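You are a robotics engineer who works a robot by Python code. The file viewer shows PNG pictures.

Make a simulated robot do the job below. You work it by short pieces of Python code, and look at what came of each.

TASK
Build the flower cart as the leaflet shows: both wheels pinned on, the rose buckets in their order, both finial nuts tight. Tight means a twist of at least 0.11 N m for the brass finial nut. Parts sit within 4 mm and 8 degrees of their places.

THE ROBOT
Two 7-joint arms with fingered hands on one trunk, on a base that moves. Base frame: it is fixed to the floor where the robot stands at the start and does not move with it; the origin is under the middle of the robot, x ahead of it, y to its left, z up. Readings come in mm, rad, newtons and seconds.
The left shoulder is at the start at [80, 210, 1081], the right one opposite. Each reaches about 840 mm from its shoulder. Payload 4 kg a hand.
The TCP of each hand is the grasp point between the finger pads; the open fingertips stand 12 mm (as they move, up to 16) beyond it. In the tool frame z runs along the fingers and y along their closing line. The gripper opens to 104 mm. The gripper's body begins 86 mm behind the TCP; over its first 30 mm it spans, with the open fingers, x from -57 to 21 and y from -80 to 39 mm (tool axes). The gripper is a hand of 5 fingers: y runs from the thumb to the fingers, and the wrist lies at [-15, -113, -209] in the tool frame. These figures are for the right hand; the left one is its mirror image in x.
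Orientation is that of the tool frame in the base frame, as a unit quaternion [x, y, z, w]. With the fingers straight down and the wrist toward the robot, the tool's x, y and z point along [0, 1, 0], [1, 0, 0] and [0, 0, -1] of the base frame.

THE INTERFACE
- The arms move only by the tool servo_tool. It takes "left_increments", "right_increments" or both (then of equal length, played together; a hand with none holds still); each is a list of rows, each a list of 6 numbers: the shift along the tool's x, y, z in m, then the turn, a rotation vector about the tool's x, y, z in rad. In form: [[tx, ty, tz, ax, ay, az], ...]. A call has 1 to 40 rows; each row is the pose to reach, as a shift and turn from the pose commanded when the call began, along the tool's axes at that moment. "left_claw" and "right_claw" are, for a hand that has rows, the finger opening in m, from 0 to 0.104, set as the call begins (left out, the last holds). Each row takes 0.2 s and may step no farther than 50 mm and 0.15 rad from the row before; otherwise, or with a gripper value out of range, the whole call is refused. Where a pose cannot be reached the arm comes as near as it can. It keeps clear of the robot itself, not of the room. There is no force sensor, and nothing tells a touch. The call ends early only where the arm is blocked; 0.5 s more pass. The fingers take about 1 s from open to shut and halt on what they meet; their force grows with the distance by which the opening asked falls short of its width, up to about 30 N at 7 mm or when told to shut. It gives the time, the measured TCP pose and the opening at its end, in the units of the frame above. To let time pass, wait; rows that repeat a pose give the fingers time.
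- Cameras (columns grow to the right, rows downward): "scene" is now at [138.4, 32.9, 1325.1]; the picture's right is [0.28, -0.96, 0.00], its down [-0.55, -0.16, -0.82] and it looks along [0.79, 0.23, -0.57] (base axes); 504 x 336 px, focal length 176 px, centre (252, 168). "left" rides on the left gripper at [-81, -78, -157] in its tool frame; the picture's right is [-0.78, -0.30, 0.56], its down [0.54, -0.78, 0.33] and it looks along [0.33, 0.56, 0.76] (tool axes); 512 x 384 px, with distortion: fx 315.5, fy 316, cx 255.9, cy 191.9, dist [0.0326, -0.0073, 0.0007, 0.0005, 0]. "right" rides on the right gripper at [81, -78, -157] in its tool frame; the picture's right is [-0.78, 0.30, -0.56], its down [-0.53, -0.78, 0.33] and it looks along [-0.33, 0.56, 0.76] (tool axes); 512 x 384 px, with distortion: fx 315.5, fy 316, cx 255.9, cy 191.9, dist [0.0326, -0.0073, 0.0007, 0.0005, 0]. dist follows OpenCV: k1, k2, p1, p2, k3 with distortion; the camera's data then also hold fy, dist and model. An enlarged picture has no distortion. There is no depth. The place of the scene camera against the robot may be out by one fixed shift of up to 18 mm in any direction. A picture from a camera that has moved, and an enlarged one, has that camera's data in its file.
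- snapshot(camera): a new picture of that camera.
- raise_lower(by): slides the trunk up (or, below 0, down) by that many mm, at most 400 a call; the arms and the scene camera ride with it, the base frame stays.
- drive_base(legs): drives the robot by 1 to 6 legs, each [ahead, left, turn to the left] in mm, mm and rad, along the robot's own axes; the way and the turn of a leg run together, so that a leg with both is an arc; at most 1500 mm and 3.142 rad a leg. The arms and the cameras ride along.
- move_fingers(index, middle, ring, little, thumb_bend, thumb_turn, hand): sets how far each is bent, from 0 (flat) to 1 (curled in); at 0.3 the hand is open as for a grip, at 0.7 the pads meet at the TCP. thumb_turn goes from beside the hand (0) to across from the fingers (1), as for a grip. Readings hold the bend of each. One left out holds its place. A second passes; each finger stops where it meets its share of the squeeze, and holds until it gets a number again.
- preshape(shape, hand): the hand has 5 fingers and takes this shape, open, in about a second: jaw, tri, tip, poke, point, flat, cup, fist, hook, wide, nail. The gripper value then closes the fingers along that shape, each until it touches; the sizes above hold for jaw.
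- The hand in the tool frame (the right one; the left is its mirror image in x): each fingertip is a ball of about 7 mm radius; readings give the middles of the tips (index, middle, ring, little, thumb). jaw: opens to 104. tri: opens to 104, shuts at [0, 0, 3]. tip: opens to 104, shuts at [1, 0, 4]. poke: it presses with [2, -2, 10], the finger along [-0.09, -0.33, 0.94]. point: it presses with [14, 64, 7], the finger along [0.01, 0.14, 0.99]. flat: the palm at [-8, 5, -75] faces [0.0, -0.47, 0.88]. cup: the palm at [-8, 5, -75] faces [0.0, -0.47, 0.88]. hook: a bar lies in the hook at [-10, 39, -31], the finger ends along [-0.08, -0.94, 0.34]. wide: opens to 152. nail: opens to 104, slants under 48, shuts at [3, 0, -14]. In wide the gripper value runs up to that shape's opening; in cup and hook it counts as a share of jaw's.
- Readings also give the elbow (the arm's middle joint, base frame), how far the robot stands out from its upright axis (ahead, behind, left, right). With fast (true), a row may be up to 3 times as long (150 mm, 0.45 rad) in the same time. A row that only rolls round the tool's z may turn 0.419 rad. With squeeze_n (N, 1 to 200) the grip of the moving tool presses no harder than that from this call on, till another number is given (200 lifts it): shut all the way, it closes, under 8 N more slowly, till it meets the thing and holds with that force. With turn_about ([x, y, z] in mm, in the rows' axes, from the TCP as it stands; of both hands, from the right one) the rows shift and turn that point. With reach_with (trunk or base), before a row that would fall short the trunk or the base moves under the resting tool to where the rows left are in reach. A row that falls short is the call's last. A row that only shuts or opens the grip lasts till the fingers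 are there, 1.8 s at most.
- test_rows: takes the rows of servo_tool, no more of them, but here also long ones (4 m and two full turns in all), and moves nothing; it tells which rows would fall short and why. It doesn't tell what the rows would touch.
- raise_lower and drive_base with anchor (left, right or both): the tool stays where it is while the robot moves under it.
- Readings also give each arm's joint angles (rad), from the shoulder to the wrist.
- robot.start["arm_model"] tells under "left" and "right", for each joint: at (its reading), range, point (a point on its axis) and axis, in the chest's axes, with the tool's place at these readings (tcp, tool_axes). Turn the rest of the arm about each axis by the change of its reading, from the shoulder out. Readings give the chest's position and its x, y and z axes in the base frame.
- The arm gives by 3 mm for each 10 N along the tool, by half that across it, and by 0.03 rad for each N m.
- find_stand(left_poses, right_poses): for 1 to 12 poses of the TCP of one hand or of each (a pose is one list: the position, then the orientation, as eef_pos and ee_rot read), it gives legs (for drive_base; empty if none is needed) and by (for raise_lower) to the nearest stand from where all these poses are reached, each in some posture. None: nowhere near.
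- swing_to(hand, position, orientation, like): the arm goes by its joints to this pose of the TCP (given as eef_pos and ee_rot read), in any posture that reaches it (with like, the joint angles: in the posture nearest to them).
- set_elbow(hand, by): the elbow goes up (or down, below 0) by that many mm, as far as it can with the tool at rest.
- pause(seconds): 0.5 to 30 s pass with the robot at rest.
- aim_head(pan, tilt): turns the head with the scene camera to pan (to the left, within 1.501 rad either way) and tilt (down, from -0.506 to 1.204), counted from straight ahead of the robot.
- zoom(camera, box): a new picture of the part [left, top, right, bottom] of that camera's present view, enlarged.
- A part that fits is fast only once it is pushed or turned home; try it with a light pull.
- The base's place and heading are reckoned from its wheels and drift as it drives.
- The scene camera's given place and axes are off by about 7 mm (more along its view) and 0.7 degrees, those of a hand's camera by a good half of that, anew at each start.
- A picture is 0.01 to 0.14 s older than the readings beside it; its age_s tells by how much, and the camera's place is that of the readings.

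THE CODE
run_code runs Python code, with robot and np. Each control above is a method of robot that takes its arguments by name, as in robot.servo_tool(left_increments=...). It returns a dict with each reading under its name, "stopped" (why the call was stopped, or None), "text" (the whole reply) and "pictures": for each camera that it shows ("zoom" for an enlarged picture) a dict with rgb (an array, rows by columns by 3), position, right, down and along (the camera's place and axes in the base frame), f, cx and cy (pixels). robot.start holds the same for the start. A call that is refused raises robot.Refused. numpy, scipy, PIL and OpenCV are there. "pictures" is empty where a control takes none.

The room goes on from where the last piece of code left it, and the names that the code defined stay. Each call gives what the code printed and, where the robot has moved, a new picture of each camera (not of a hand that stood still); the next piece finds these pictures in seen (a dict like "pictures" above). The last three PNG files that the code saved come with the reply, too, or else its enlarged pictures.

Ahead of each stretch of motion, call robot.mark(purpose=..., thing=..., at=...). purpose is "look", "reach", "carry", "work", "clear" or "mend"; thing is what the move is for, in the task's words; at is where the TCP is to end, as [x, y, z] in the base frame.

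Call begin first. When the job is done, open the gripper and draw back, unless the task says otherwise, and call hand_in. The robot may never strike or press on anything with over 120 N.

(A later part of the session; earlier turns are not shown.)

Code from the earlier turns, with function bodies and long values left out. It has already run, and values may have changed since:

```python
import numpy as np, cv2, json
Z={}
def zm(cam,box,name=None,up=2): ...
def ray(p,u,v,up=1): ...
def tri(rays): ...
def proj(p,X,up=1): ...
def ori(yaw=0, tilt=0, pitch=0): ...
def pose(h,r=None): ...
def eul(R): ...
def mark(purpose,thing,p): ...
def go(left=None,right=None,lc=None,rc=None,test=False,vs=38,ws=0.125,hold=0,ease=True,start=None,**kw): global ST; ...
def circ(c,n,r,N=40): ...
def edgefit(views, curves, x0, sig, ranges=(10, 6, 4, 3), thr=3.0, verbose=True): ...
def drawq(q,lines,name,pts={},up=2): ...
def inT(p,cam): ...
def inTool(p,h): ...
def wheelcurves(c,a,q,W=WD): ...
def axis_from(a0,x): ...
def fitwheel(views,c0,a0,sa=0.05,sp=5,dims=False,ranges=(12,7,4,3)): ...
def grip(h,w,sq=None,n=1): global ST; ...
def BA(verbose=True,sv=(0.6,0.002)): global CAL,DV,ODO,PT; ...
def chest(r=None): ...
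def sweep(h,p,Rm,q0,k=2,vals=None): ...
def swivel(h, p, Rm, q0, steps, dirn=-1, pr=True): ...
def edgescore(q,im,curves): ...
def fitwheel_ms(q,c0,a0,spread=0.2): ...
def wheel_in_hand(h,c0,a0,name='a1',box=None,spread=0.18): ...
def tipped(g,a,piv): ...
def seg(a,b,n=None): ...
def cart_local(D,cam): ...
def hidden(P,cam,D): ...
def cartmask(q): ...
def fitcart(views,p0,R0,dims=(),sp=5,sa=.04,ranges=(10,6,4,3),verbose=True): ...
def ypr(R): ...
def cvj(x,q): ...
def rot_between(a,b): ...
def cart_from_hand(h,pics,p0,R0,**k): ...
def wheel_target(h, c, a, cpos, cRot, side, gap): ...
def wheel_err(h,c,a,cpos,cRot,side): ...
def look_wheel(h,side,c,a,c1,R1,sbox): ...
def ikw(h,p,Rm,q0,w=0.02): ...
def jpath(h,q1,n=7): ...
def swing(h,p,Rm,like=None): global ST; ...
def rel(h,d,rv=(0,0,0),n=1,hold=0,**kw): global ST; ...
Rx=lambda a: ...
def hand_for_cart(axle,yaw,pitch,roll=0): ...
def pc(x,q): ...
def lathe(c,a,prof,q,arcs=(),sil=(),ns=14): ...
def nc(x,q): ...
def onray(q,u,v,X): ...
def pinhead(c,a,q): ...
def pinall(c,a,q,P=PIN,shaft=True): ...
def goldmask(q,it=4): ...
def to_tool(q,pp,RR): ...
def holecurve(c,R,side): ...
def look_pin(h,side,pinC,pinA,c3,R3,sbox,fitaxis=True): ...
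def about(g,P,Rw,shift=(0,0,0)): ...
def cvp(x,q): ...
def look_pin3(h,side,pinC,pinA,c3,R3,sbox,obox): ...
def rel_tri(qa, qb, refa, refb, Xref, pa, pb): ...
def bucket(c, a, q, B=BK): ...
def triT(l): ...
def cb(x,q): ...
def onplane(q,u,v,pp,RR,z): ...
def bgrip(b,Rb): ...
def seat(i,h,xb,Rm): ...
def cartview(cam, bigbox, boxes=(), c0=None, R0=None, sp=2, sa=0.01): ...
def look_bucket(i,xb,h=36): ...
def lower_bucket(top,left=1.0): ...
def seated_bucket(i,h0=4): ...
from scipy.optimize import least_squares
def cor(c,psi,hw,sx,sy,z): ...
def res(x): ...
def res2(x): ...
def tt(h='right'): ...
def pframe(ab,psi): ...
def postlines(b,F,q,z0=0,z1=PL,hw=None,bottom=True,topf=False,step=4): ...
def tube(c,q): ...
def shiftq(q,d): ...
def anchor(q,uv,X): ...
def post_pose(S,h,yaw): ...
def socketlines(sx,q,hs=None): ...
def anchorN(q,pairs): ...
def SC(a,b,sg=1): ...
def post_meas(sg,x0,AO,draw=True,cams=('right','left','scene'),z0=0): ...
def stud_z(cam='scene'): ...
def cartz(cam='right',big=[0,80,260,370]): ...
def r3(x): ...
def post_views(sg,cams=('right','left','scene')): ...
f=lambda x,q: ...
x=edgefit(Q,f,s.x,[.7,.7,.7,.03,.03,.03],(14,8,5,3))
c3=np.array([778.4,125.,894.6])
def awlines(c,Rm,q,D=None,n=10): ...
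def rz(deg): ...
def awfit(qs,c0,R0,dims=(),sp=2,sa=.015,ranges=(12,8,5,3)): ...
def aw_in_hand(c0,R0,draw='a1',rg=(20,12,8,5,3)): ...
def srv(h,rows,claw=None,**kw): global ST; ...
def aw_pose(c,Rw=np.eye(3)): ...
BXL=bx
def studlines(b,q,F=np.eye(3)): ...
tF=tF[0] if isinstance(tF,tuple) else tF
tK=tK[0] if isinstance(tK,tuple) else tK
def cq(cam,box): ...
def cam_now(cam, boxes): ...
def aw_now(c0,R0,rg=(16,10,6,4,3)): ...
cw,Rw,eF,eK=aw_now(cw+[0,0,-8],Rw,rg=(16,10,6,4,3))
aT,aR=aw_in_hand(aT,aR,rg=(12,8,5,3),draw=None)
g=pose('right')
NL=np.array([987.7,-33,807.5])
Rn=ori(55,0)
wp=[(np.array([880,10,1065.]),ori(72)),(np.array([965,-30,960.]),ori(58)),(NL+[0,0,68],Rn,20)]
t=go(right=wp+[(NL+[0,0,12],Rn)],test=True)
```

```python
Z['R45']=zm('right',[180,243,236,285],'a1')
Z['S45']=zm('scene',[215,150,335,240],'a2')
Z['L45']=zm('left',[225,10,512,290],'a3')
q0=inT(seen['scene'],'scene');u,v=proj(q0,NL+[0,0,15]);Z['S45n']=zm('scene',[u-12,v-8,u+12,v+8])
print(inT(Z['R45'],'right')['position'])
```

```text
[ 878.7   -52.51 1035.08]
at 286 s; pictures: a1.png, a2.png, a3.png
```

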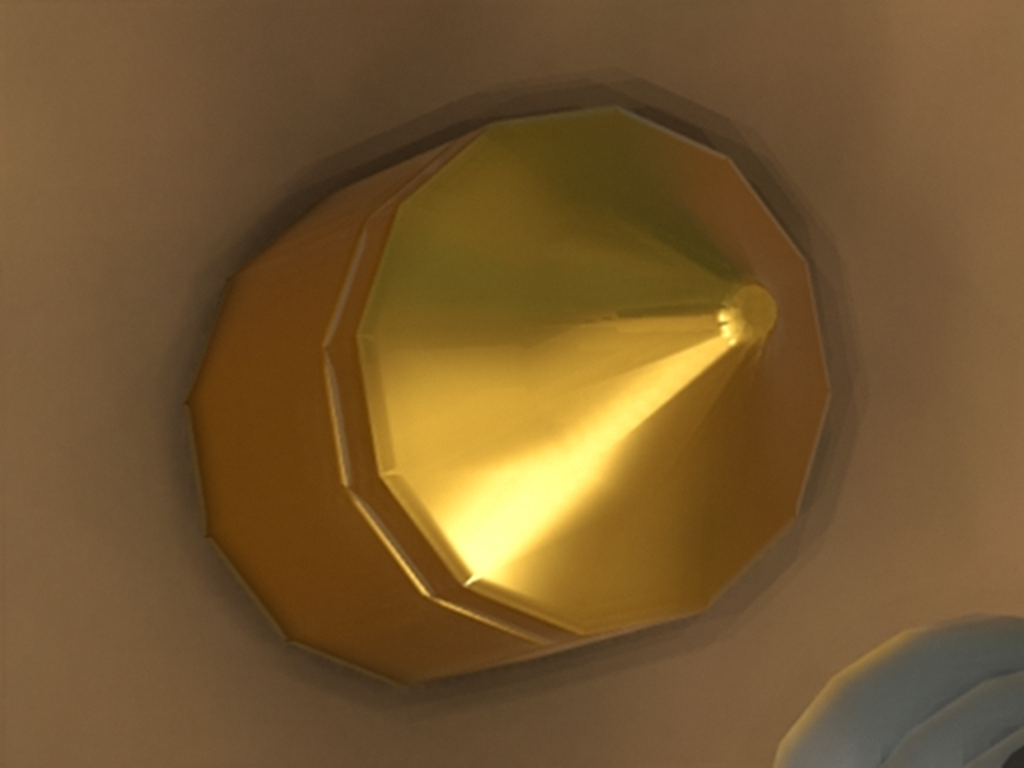

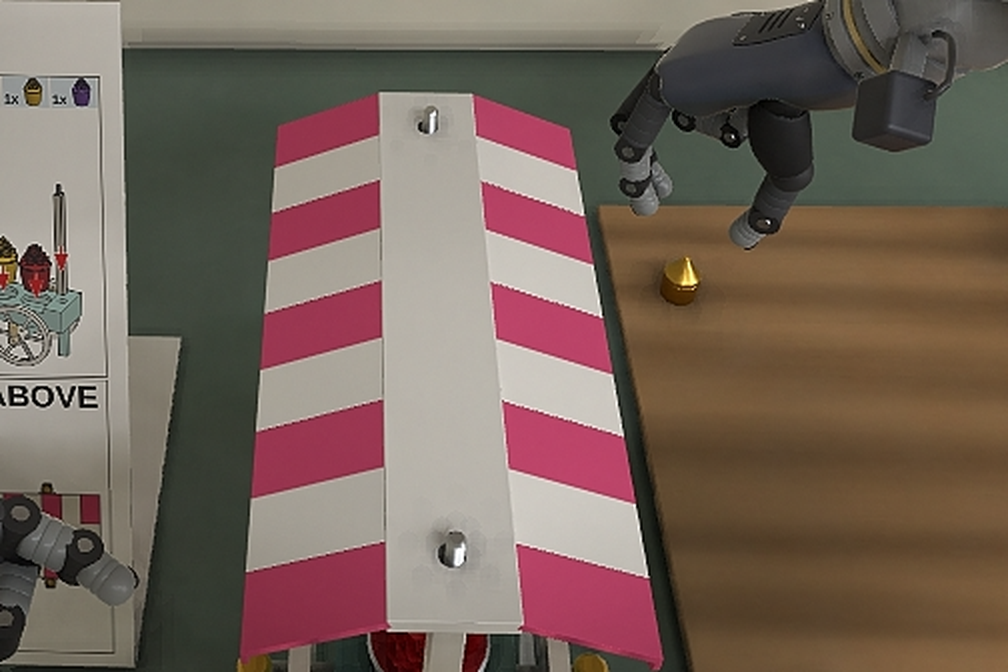

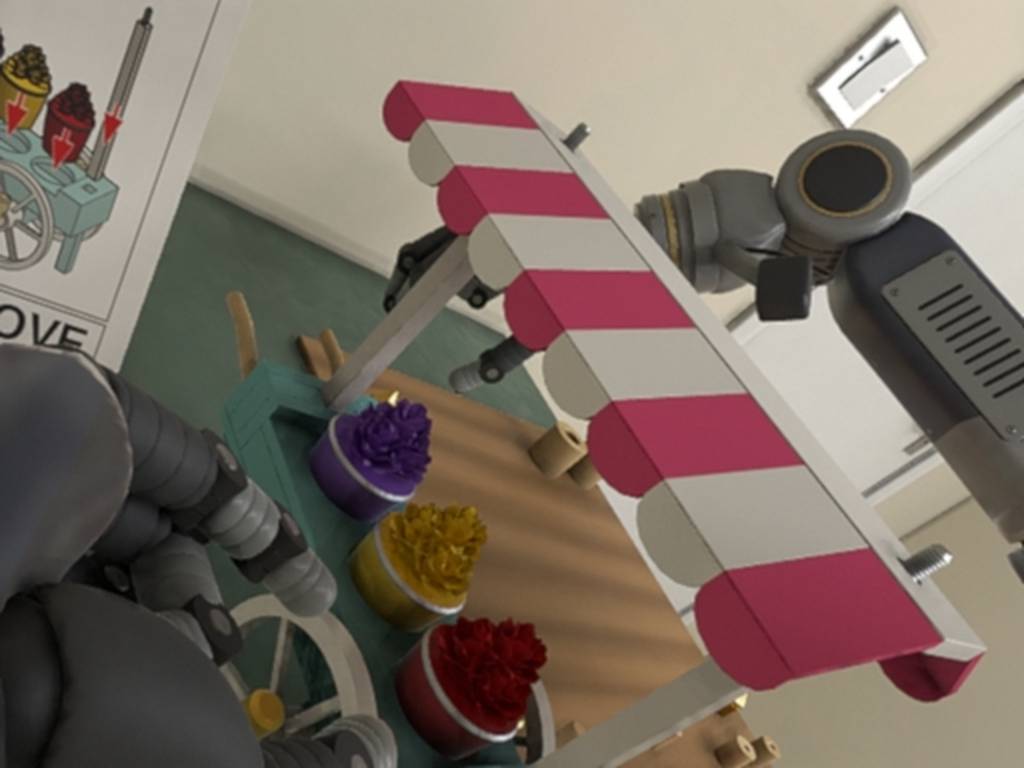

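```python
qa=inT(Z['R45'],'right')
topv=[(615,105),(727,154),(808,262),(830,395),(798,515),(706,611),(584,636),(465,584),(380,474),(358,336),(398,208),(488,124)]
botv={10:(228,280),9:(187,403),8:(207,537),7:(287,642),6:(404,685)}
def rn(x):
    c=np.r_[x[:2],807.5];r=[]
    V=lambda k,z:c+[x[3]*np.cos(x[2]-k*np.pi/6),x[3]*np.sin(x[2]-k*np.pi/6),z]
    for k,uv in enumerate(topv):r.extend(proj(qa,V(k,x[4]),2)-uv)
    for k,uv in botv.items():r.extend(proj(qa,V(k,0.3),2)-uv)
    r.extend(proj(qa,c+[0,0,x[5]],2)-(750,310));return r
s=min((least_squares(rn,[988,-33,a,10.2,17,30]) for a in np.arange(0,6.3,.5)),key=lambda s:s.cost);print(s.x,np.degrees(s.x[2]),np.abs(s.fun).max())
NU=dict(R=s.x[3],H=s.x[4],T=s.x[5]);NL=np.r_[s.x[:2],807.5];aN=s.x[2]
pp,RR=pose('right');print(RR.T@(NL-pp))
```

```text
[989.12 -34.49   1.33  10.49  17.06  29.85] 76.07213720095984 5.330760012536189
[-1.63 -2.53 67.6 ]
at 286 s; pictures: none, as the robot has not moved
```

```python
def nutlines(b,F,q,bottom=True):
    R_,H=NU['R'],NU['H'];cam=F.T@(q['position']-b);L=[]
    V=lambda k,z:b+F@[R_*np.cos(k*np.pi/6),R_*np.sin(k*np.pi/6),z]
    vis=[np.cos((k+.5)*np.pi/6)*cam[0]+np.sin((k+.5)*np.pi/6)*cam[1]>R_ for k in range(12)]
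    steep=(cam[2]-H)/np.hypot(*cam[:2])
    for k in range(12):
        n=np.array([np.cos((k+.5)*np.pi/6),np.sin((k+.5)*np.pi/6)])@cam[:2]/np.hypot(*cam[:2])
        if n*1.35+steep>.12:L.append(np.linspace(V(k,H),V(k+1,H),7)[1:-1])
        if vis[k] and bottom:L.append(np.linspace(V(k,.3),V(k+1,.3),7)[1:-1])
        if vis[k]!=vis[k-1]:L.append(np.linspace(V(k,1.5),V(k,13),8))
    L.append(circ(b+F@[0,0,NU['T']],F[:,2],1.05,10))
    return L
g=pose('right');Rn=ori(61,0)
tgt=NL+[0,0,13.4]-Rn@[-.3,.9,0]
go(right=[(np.r_[tgt[:2],g[0][2]-22],Rn,14),(tgt,Rn,12)],rc=32);print(tt())
pp,RR=pose('right');qa=inT(zm('right',[205,215,295,290]),'right')
x=edgefit([qa],lambda x,q:nutlines(x[:3],pframe([0,0],x[3]),q),np.r_[NL,aN],[2,2,1,.05],(40,25,12,6,4));print(x,RR.T@(x[:3]-pp))
drawq(qa,nutlines(x[:3],pframe([0,0],x[3]),qa),'a1')
q0=inT(robot.snapshot(camera='scene')['pictures']['scene'],'scene');u,v=proj(q0,NL+[0,0,15]);zm('scene',[u-12,v-8,u+12,v+8],'a2')
```

```text
6 rows
right [988.3 -35.3 821.7] [61.1  0.   0.1] w 30.0 q [ 0.53  1.16 -1.16  0.76  1.54 -1.15 -1.03] elb [ 650. -208. 1035.]
  err [-0.2 -0.2  0.8] [ 0.1  -0.05  0.12]
[[8.2, 22.3, 3.9], [-8.5, 23.3, 3.7], [0.5, -23.3, 2.3]]
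Traceback (most recent call last):
  File "code163", line 17, in <module>
    x=edgefit([qa],lambda x,q:nutlines(x[:3],pframe([0,0],x[3]),q),np.r_[NL,aN],[2,2,1,.05],(40,25,12,6,4));print(x,RR.T@(x[:3]-pp))
  File "code34", line 27, in edgefit
    s_=least_squares(f,x,x_scale=sig,loss='cauchy',f_scale=max(1.0,rg/4));x=s_.x
  File "code34", line 25, in f
    res.append((((proj(q,cache[id(q)][ci])-e)*n).sum(1))[ok]/0.7)
                  ~~~~~~~~~~~~~~~~~~~~~~~~^~
ValueError: operands could not be broadcast together with shapes (8,2) (5,2)
at 288 s; pictures: scene, right, 660_zoom.png
```

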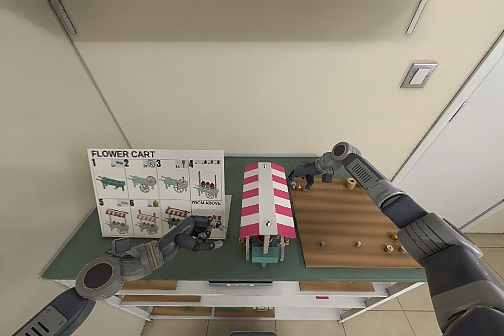

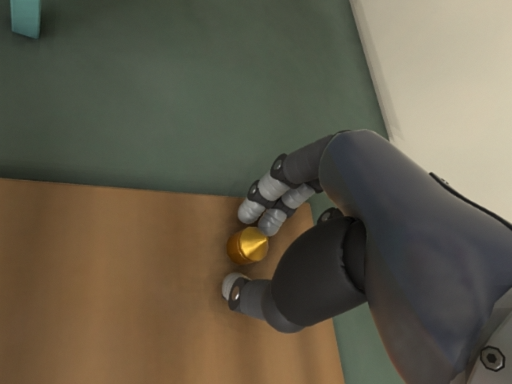

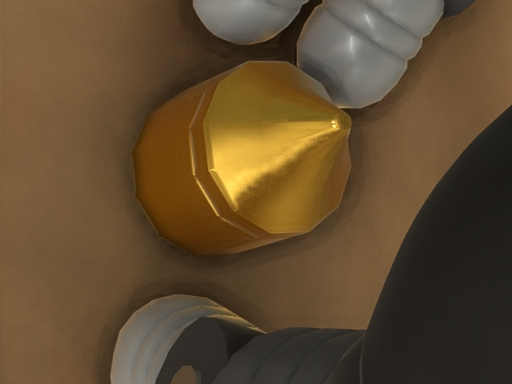

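```python
def nutfit(qs,b0,ab0,psi0,sp=(1.5,1.5,1.5),sa=.02,sy=.1,rg=(30,18,10,6,4),names=(),bottom=True):
    x=np.r_[b0,ab0,psi0]
    for rgs in (rg,rg[-3:]):
        F0=pframe(x[3:5],x[5]);loc={id(q):[(l-x[:3])@F0 for l in nutlines(x[:3],F0,q,bottom)] for q in qs}
        f=lambda x,q:[x[:3]+l@pframe(x[3:5],x[5]).T for l in loc[id(q)]]
        x=edgefit(qs,f,x,list(sp)+[sa,sa,sy],rgs,verbose=(rgs!=rg))
    for q,n in zip(qs,names):drawq(q,f(x,q),n)
    return x
x=nutfit([qa],NL,[0,0],aN,sa=.005,names=('a1',));print(x,RR.T@(x[:3]-pp))
q0=inT(robot.snapshot(camera='scene')['pictures']['scene'],'scene');u,v=proj(q0,NL+[0,0,15]);zm('scene',[u-12,v-8,u+12,v+8],'a2')
```

```text
edges 104 inliers 89 med 0.24
[989.81 -32.15 808.39  -0.01  -0.     1.32] [ 0.19  3.5  13.32]
at 288 s; pictures: a1.png, a2.png
```

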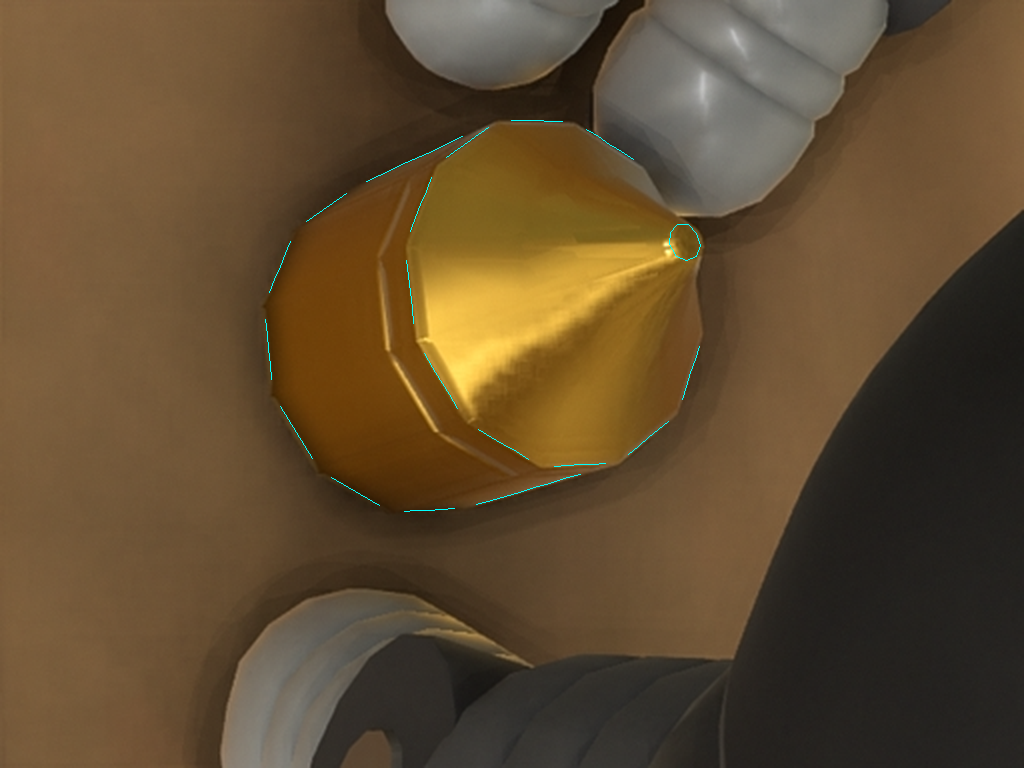

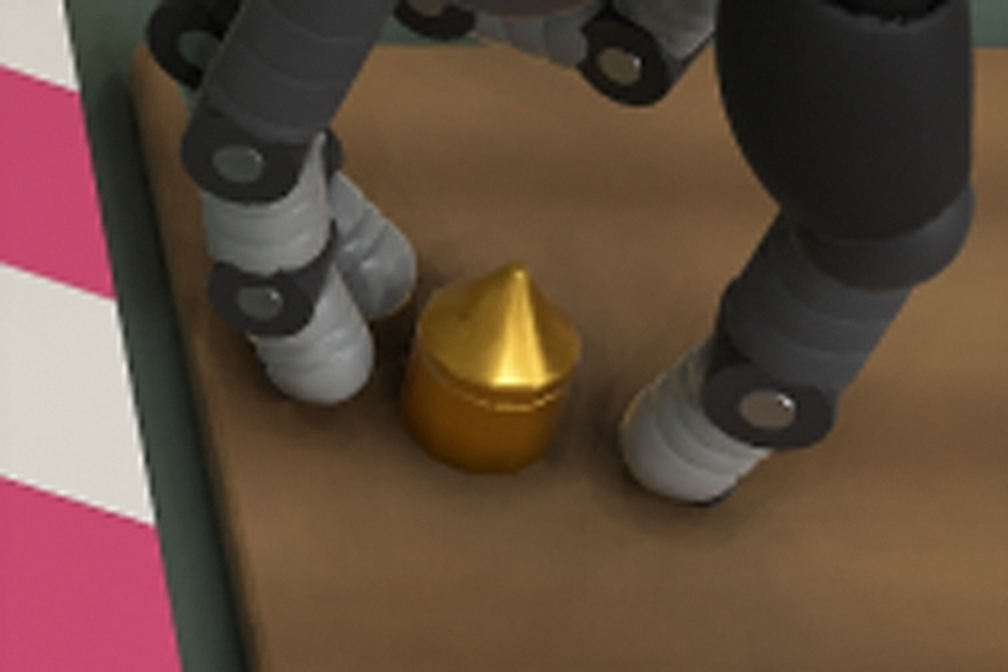

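```python
srv('right',[[.4,2.3,0,0,0,0]],claw=0,squeeze_n=8) if False else None
g=pose('right');go(right=[(g[0]+g[1]@[.4,2.3,0],g[1])],ease=False,rc=0,squeeze_n=8,hold=6);print(tt())
def nut_in_hand(b0,psi_t,name='a1',sa=.03,rg=(30,18,10,6,4)):
    pp,RR=pose('right');qa=inT(zm('right',[205,215,295,290]),'right');yw=np.radians(eul(RR)[0])
    x=nutfit([qa],pp+RR@b0,-RR[:2,2],yw+psi_t,sa=sa,names=(name,) if name else (),rg=rg)
    bt=RR.T@(x[:3]-pp);at=RR.T@pframe(x[3:5],x[5])[:,2];ps=x[5]-yw
    print('nut foot in tool',bt,'axis',at,'yaw rel',np.degrees(ps));return bt,at,ps
nb,na,nps=nut_in_hand(np.array([-.2,1,13.3]),x[5]-np.radians(61.1))
```

```text
1 rows
right [988.6 -33.6 821.1] [61.1  0.   0.1] w 9.7 q [ 0.52  1.16 -1.16  0.75  1.54 -1.15 -1.03] elb [ 652. -206. 1032.]
  err [-0.5 -0.5 -0.6] [0. 0. 0.]
[[10.0, 13.6, 5.7], [-9.2, 11.0, 3.6], [-1.2, -14.9, 2.9]]
edges 92 inliers 71 med 0.25
nut foot in tool [-0.56 -0.01 12.39] axis [ 0.02  0.01 -1.  ] yaw rel 16.128807149971884
at 289 s; pictures: scene, right, a1.png
```

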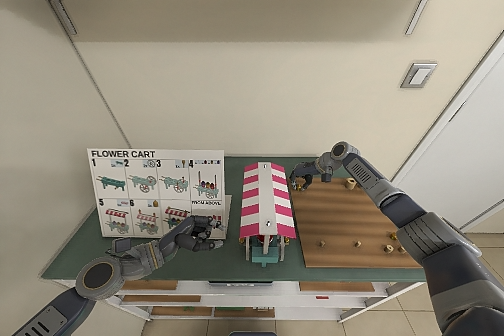

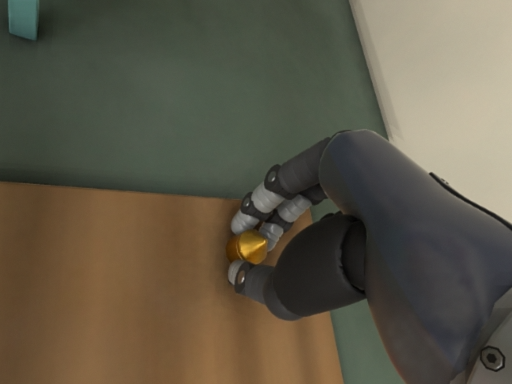

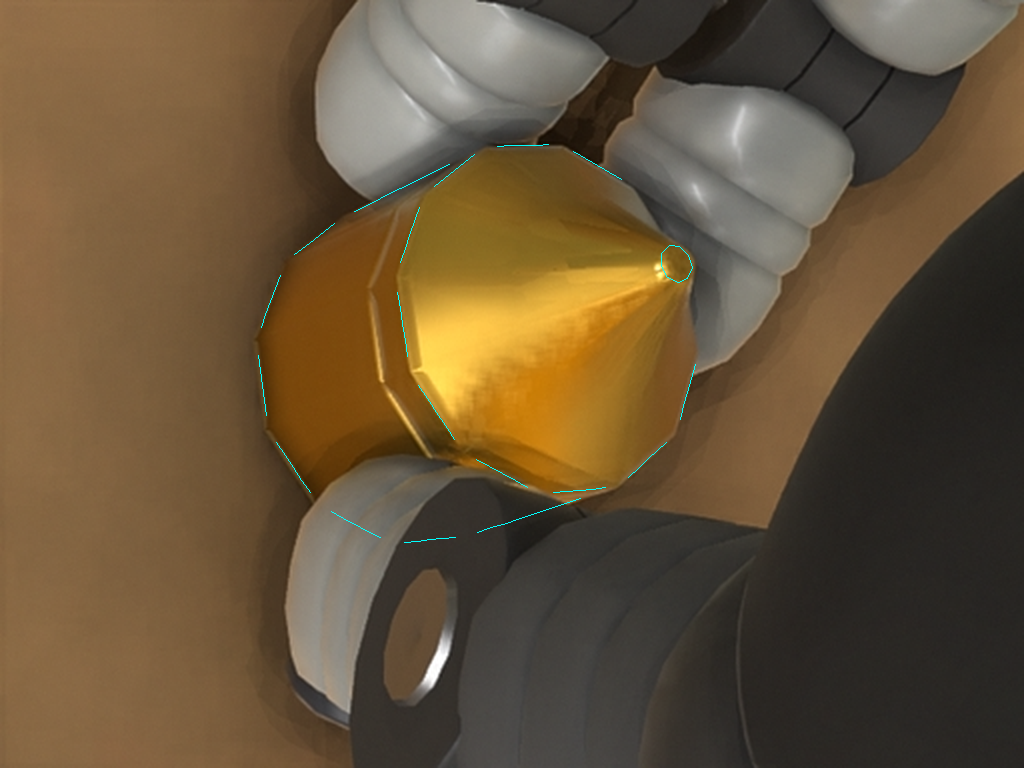

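```python
q0=inT(robot.snapshot(camera='scene')['pictures']['scene'],'scene');u,v=proj(q0,c3+tK+[0,0,4]);BXS={1:[u-15,v-10,u+15,v+10]}
u,v=proj(q0,c3+tF+[0,0,4]);BXS[-1]=[u-21,v-14,u+21,v+14]
BXLn={1:[BXL[1][0]+4,BXL[1][1]-8,BXL[1][2]+4,BXL[1][3]-8],-1:[512-96,BXL[0][1]-16,512,BXL[0][1]+56]}
qs,=cam_now('scene',[BXS[1]]);ql,=cam_now('left',[BXLn[1]])
drawq(qs,[circ(tK,np.array([0,0,1.]),1.9,16)],'a1');drawq(ql,[circ(tK,np.array([0,0,1.]),1.9,16)],'a2')
g=pose('right');Re=ori(124,0);pe=c3+tK+[0,0,7]-Re@nb
wp=[(g[0]+[0,0,16],g[1],8),(g[0]+[-10,0,110],ori(64),30),(np.array([940,10,1050.]),ori(90)),(pe+[12,-35,18],ori(120)),(pe+[0,0,10],Re,16),(pe,Re,6)]
t=go(right=wp+[(pe-[0,0,16],Re),(pe-[0,0,16],ori(60)),(pe-[0,0,16],ori(-10))],test=True);print(t['text'][:300]);print(pe)
```

```text
scene shift px 0.9565986 2.1670895 mm [0.46 0.32 0.52] 0.962
left shift px -0.6891957 0.70702446 mm [ 0.07 -0.08  0.18] 0.867
44 rows: every row is in reach
right fingertips at the last pose, as now bent (base frame): [[761.0, 472.0, 1043.0], [763.0, 453.0, 1044.0], [749.0, 433.0, 1109.0], [750.0, 422.0, 1115.0], [736.0, 455.0, 1045.0]]
every row is in reach
right fingertips at the last pose, as now bent (base frame): [[761.0, 472.0, 1043.0], [763.0, 453.0, 1044.0], [749.0, 433.0, 1109.0], [750.0, 422.0, 1115.0], [736.0, 455.0, 1045.0]]
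[ 869.45  125.94 1064.55]
at 289 s; pictures: scene, a1.png, a2.png
```

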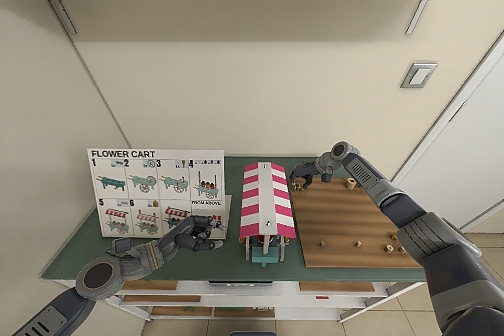

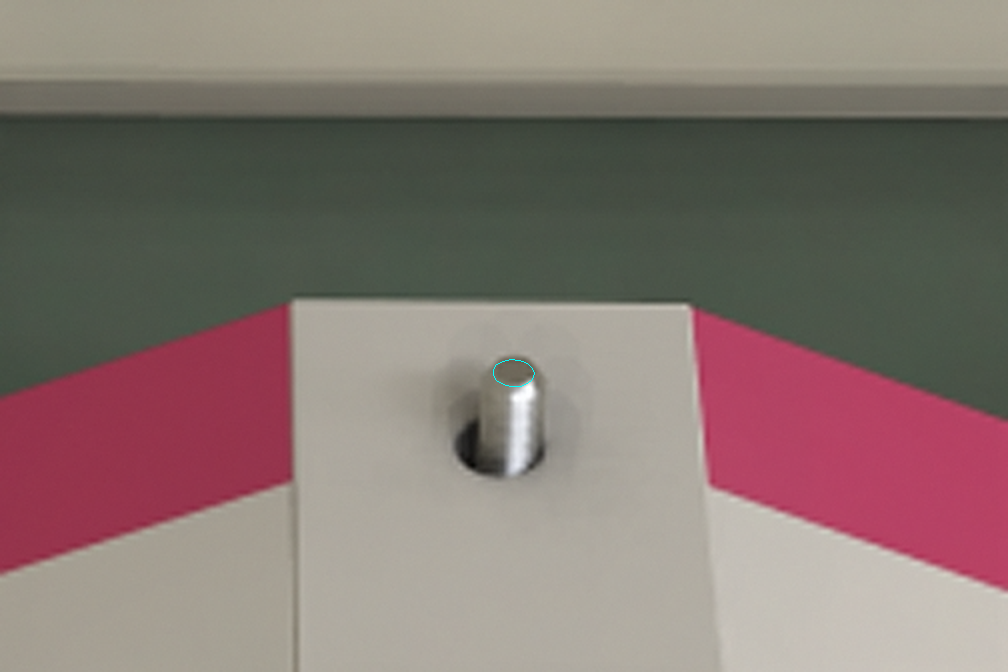

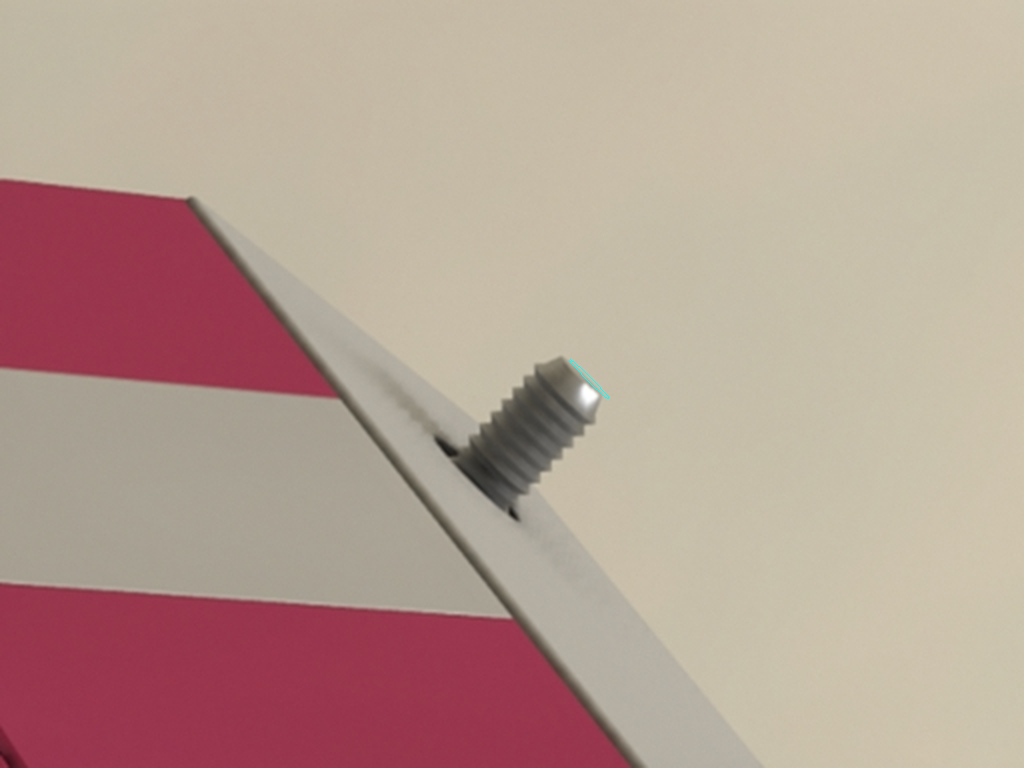

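```python
tK=tri([ray(ql,582,378,2),ray(qs,513,373,2)]);print(tK);tK=tK[0]
mark('carry','finial nut',c3+tK+[0,0,10])
go(right=wp,vs=34,ws=.12);print(tt())
nb,na,nps=nut_in_hand(nb,nps,name='a3')
def nut_now(sg,b0,psi,ab=(0,0),rg=(30,18,10,6,4),names=('a1','a2'),sa=.02):
    qs,=cam_now('scene',[BXS[sg]]);ql,=cam_now('left',[BXLn[sg]])
    x=nutfit([qs,ql],b0,ab,psi,sa=sa,sy=.03,rg=rg,names=names)
    t=tK if sg>0 else tF
    print('nut foot - stud tip',x[:3]-t,'lean',np.degrees(x[3:5]),'yaw',np.degrees(x[5]));return x,qs,ql
pp,RR=pose('right')
x,qs,ql=nut_now(1,pp+RR@nb-c3,np.radians(eul(RR)[0])+nps)
```

```text
(array([ 91.99,   1.3 , 150.23]), array([0.07, 0.07]))
19 rows
right [ 869.2  127.2 1064.8] [123.6   0.3  -0.1] w 10.6 q [ 0.17  1.6  -1.05  0.77  1.88 -1.89 -1.36] elb [ 718. -121. 1160.]
  err [-0.3  1.2  0.3] [-0.25  0.21 -0.43]
[[8.2, 13.5, 4.6], [-8.8, 10.0, 2.4], [-0.4, -14.5, 3.2]]
edges 92 inliers 63 med 0.57
nut foot in tool [ 0.08  0.67 11.93] axis [ 0.04  0.02 -1.  ] yaw rel 12.254376509443592
scene shift px 2.133696 4.5016623 mm [0.95 0.71 1.08] 0.98
left shift px 0.66299224 0.9397215 mm [0.2  0.14 0.03] 0.915
edges 91 inliers 43 med 1.16
nut foot - stud tip [-0.43 -1.23  6.26] lean [-2.21  1.01] yaw 104.81066888616593
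at 294 s; pictures: scene, right, a3.png, a1.png, a2.png
```

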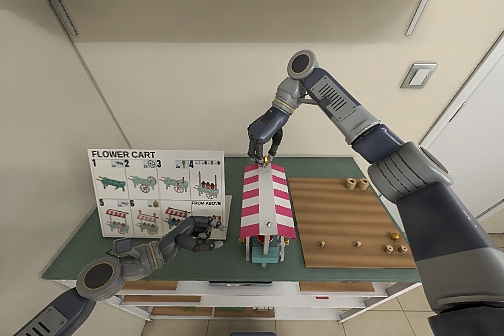

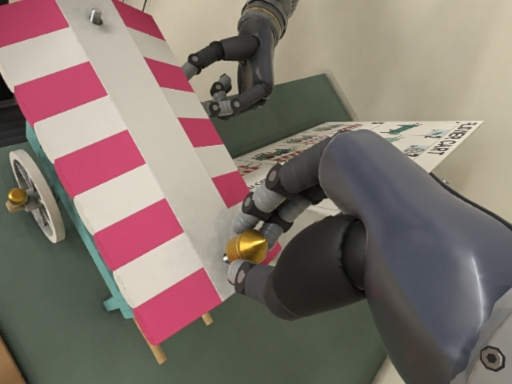

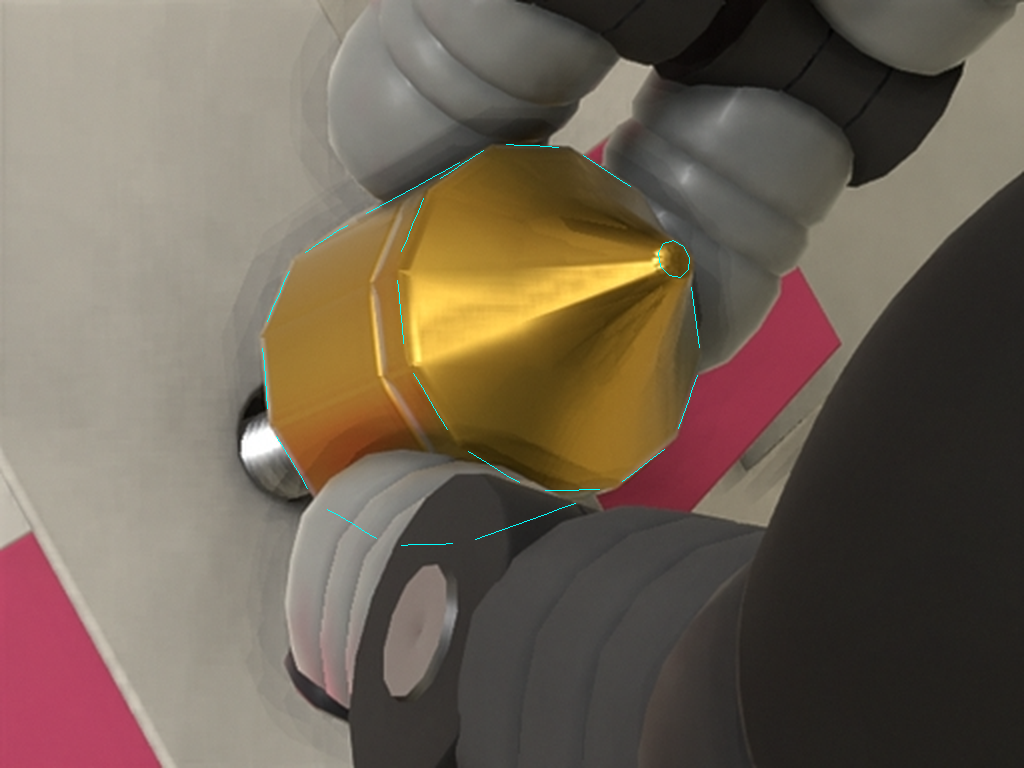

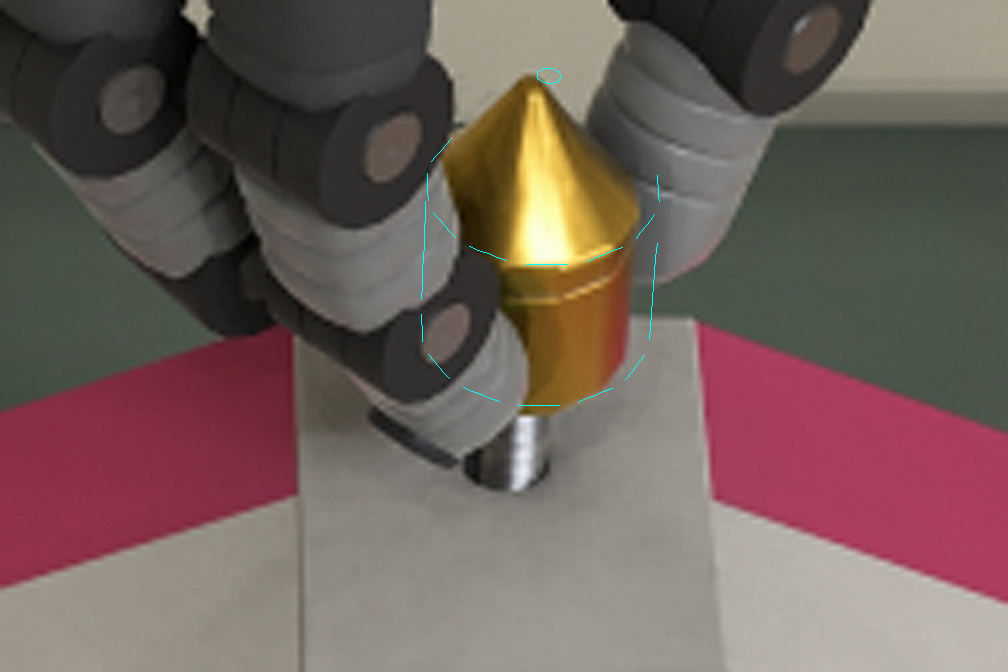

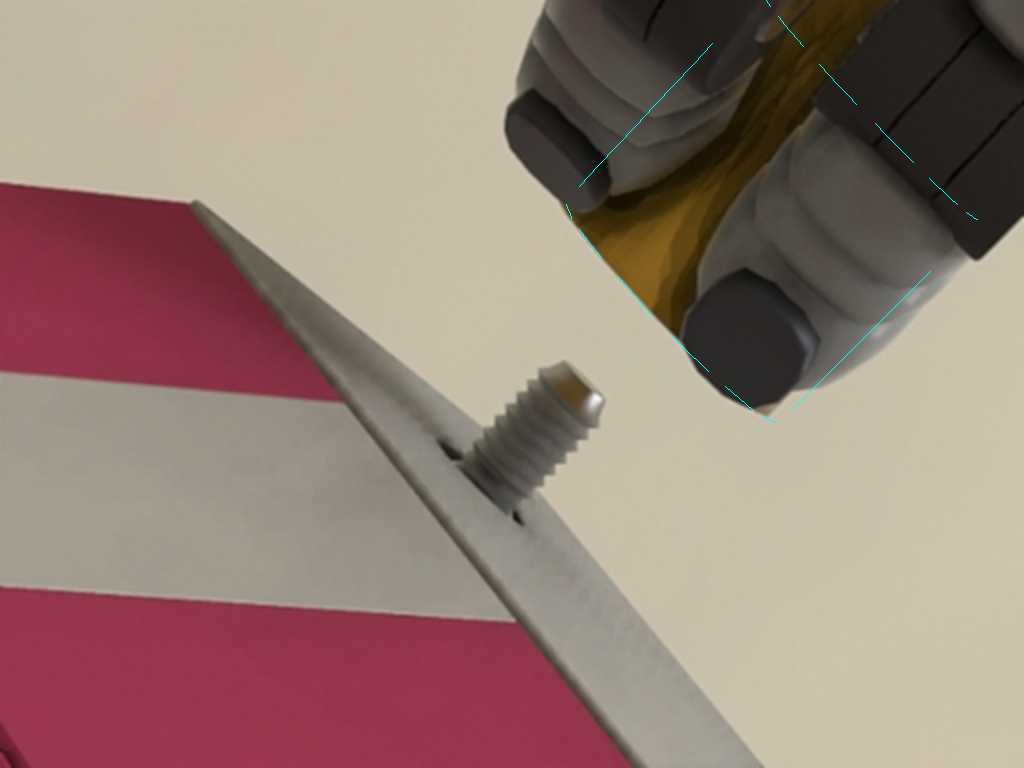

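```python
print('stud px',proj(qs,tK,2),proj(ql,tK,2))
ft=tri([ray(qs,516,344,2),ray(ql,668,313,2)]);print('foot-stud',ft[0]-tK,ft[1])
o,d=ray(qs,530,77,2);tp=o+d*((ft[0][2]+29.9-o[2])/d[2]);print('tip-stud',tp-tK)
cw,Rw,eF,eK=aw_now(cw,Rw,rg=(6,4,3))
def own_aw(cw,Rw,box=[0,0,330,370]):
    pp,RR=pose('right');q=inT(zm('right',box),'right')
    c,Rm,_=awfit([q],c3+cw,Rw,sp=3,sa=.01,ranges=(24,14,8,5,3))
    M=Rw@Rm.T;return cw+M@(pp-c),M@RR,q,c,Rm
ph,Rh,q,c,Rm=own_aw(cw,Rw);drawq(q,awlines(c,Rm,q),'a3');print('own: foot-stud',ph+Rh@nb-tK,'axis',Rh@na,'hand',eul(Rh))
```

```text
stud px [516.8  380.62] [586.27 379.74]
foot-stud [-2.15  0.61  6.38] [0.19 0.19]
tip-stud [-2.04  0.99 36.28]
scene shift px 2.1599278 4.525962 mm [0.95 0.72 1.08] 0.98
left shift px 0.6600616 0.9435279 mm [0.2  0.14 0.04] 0.915
edges 828 inliers 687 med 0.28
front hole - stud tip [ -0.73   0.66 -13.25]  back [ -0.33   0.72 -13.33]  roll 0.0412338211411409
edges 383 inliers 332 med 0.23
own: foot-stud [-1.17  0.5   7.67] axis [-0.04 -0.    1.  ] hand [123.59   0.46   0.05]
at 294 s; pictures: a1.png, a2.png, a3.png
```

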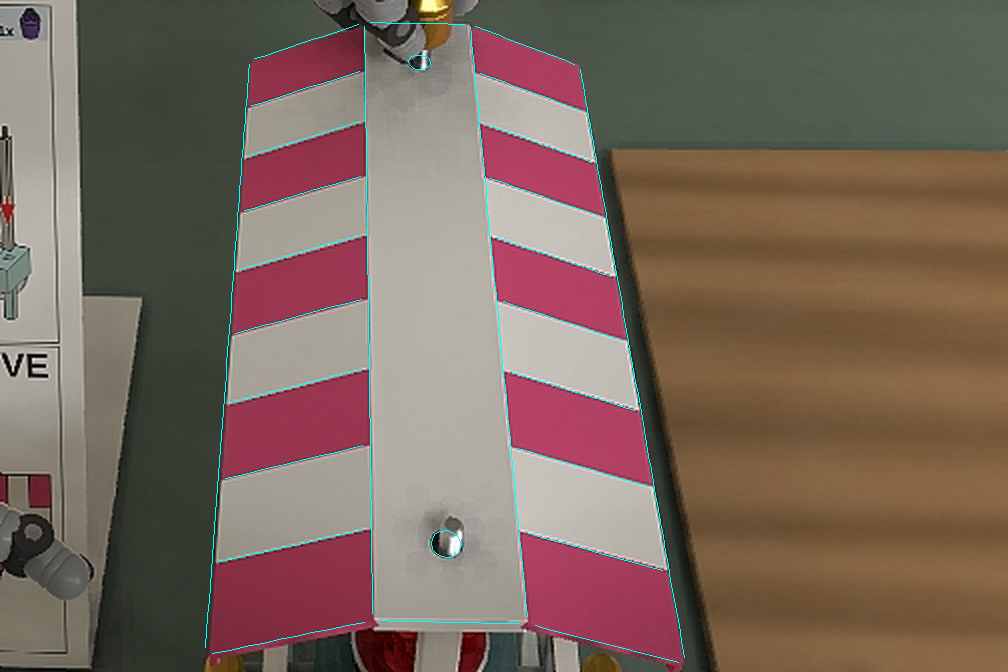

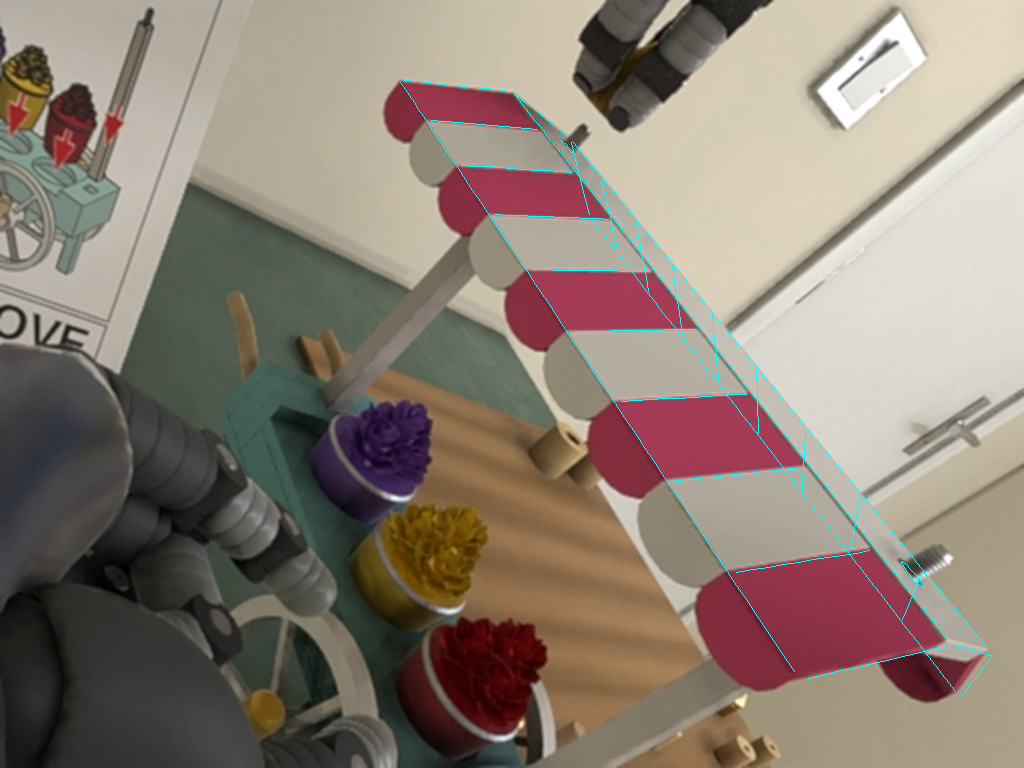

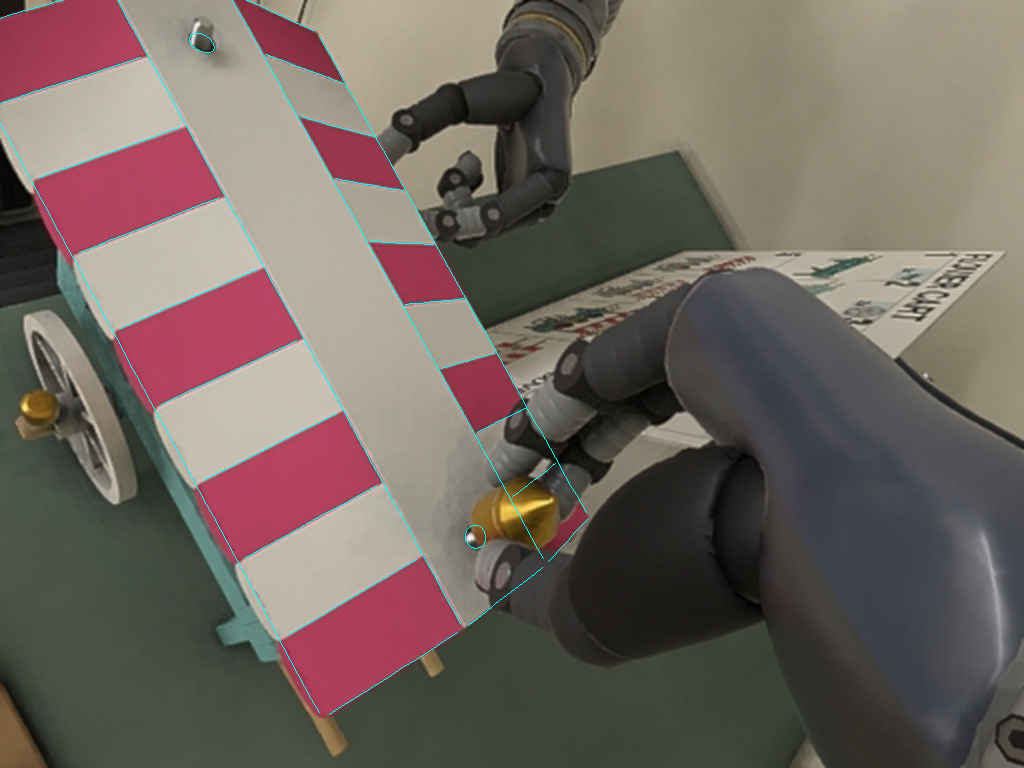

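```python
g=pose('right');f=np.array([1.9,-.55,0])
go(right=[(g[0]+f+[0,0,-4],g[1],3),(g[0]+f+[0,0,-9.5],g[1],2)],ease=False,hold=1);print(tt())
def nut_pics(sg,own=True):
    qs,=cam_now('scene',[BXS[sg]]);ql,=cam_now('left',[BXLn[sg]]);t=tK if sg>0 else tF
    L=lambda q:[np.array([t+[0,0,z] for z in(-9.3,32)])]+[circ(t+[0,0,z],np.array([0,0,1.]),10.3,24) for z in(0,)]
    drawq(qs,L(qs),'a1');drawq(ql,L(ql),'a2');return qs,ql
qs,ql=nut_pics(1)
nb,na,nps=nut_in_hand(nb,nps,name='a3')
ph,Rh,q,c,Rm=own_aw(cw,Rw);print('own: foot-stud',ph+Rh@nb-tK)
```

```text
5 rows
right [ 873.1  127.4 1056.2] [123.6   0.3   0. ] w 10.6 q [ 0.17  1.58 -1.05  0.76  1.87 -1.88 -1.38] elb [ 714. -121. 1155.]
  err [2.  0.8 0.9] [ 0.11  0.01 -0.  ]
[[10.0, 12.8, 4.2], [-8.8, 10.0, 2.4], [-0.4, -14.5, 3.2]]
scene shift px 2.3774183 4.4279404 mm [0.93 0.79 1.06] 0.979
left shift px 0.77675 0.73597074 mm [ 0.17  0.15 -0.01] 0.915
edges 91 inliers 68 med 0.35
nut foot in tool [ 1.3 -0.2 14. ] axis [ 0.03  0.01 -1.  ] yaw rel 13.783981615969449
edges 366 inliers 313 med 0.21
own: foot-stud [ 0.81 -0.95 -2.03]
at 295 s; pictures: scene, right, a1.png, a2.png, a3.png
```

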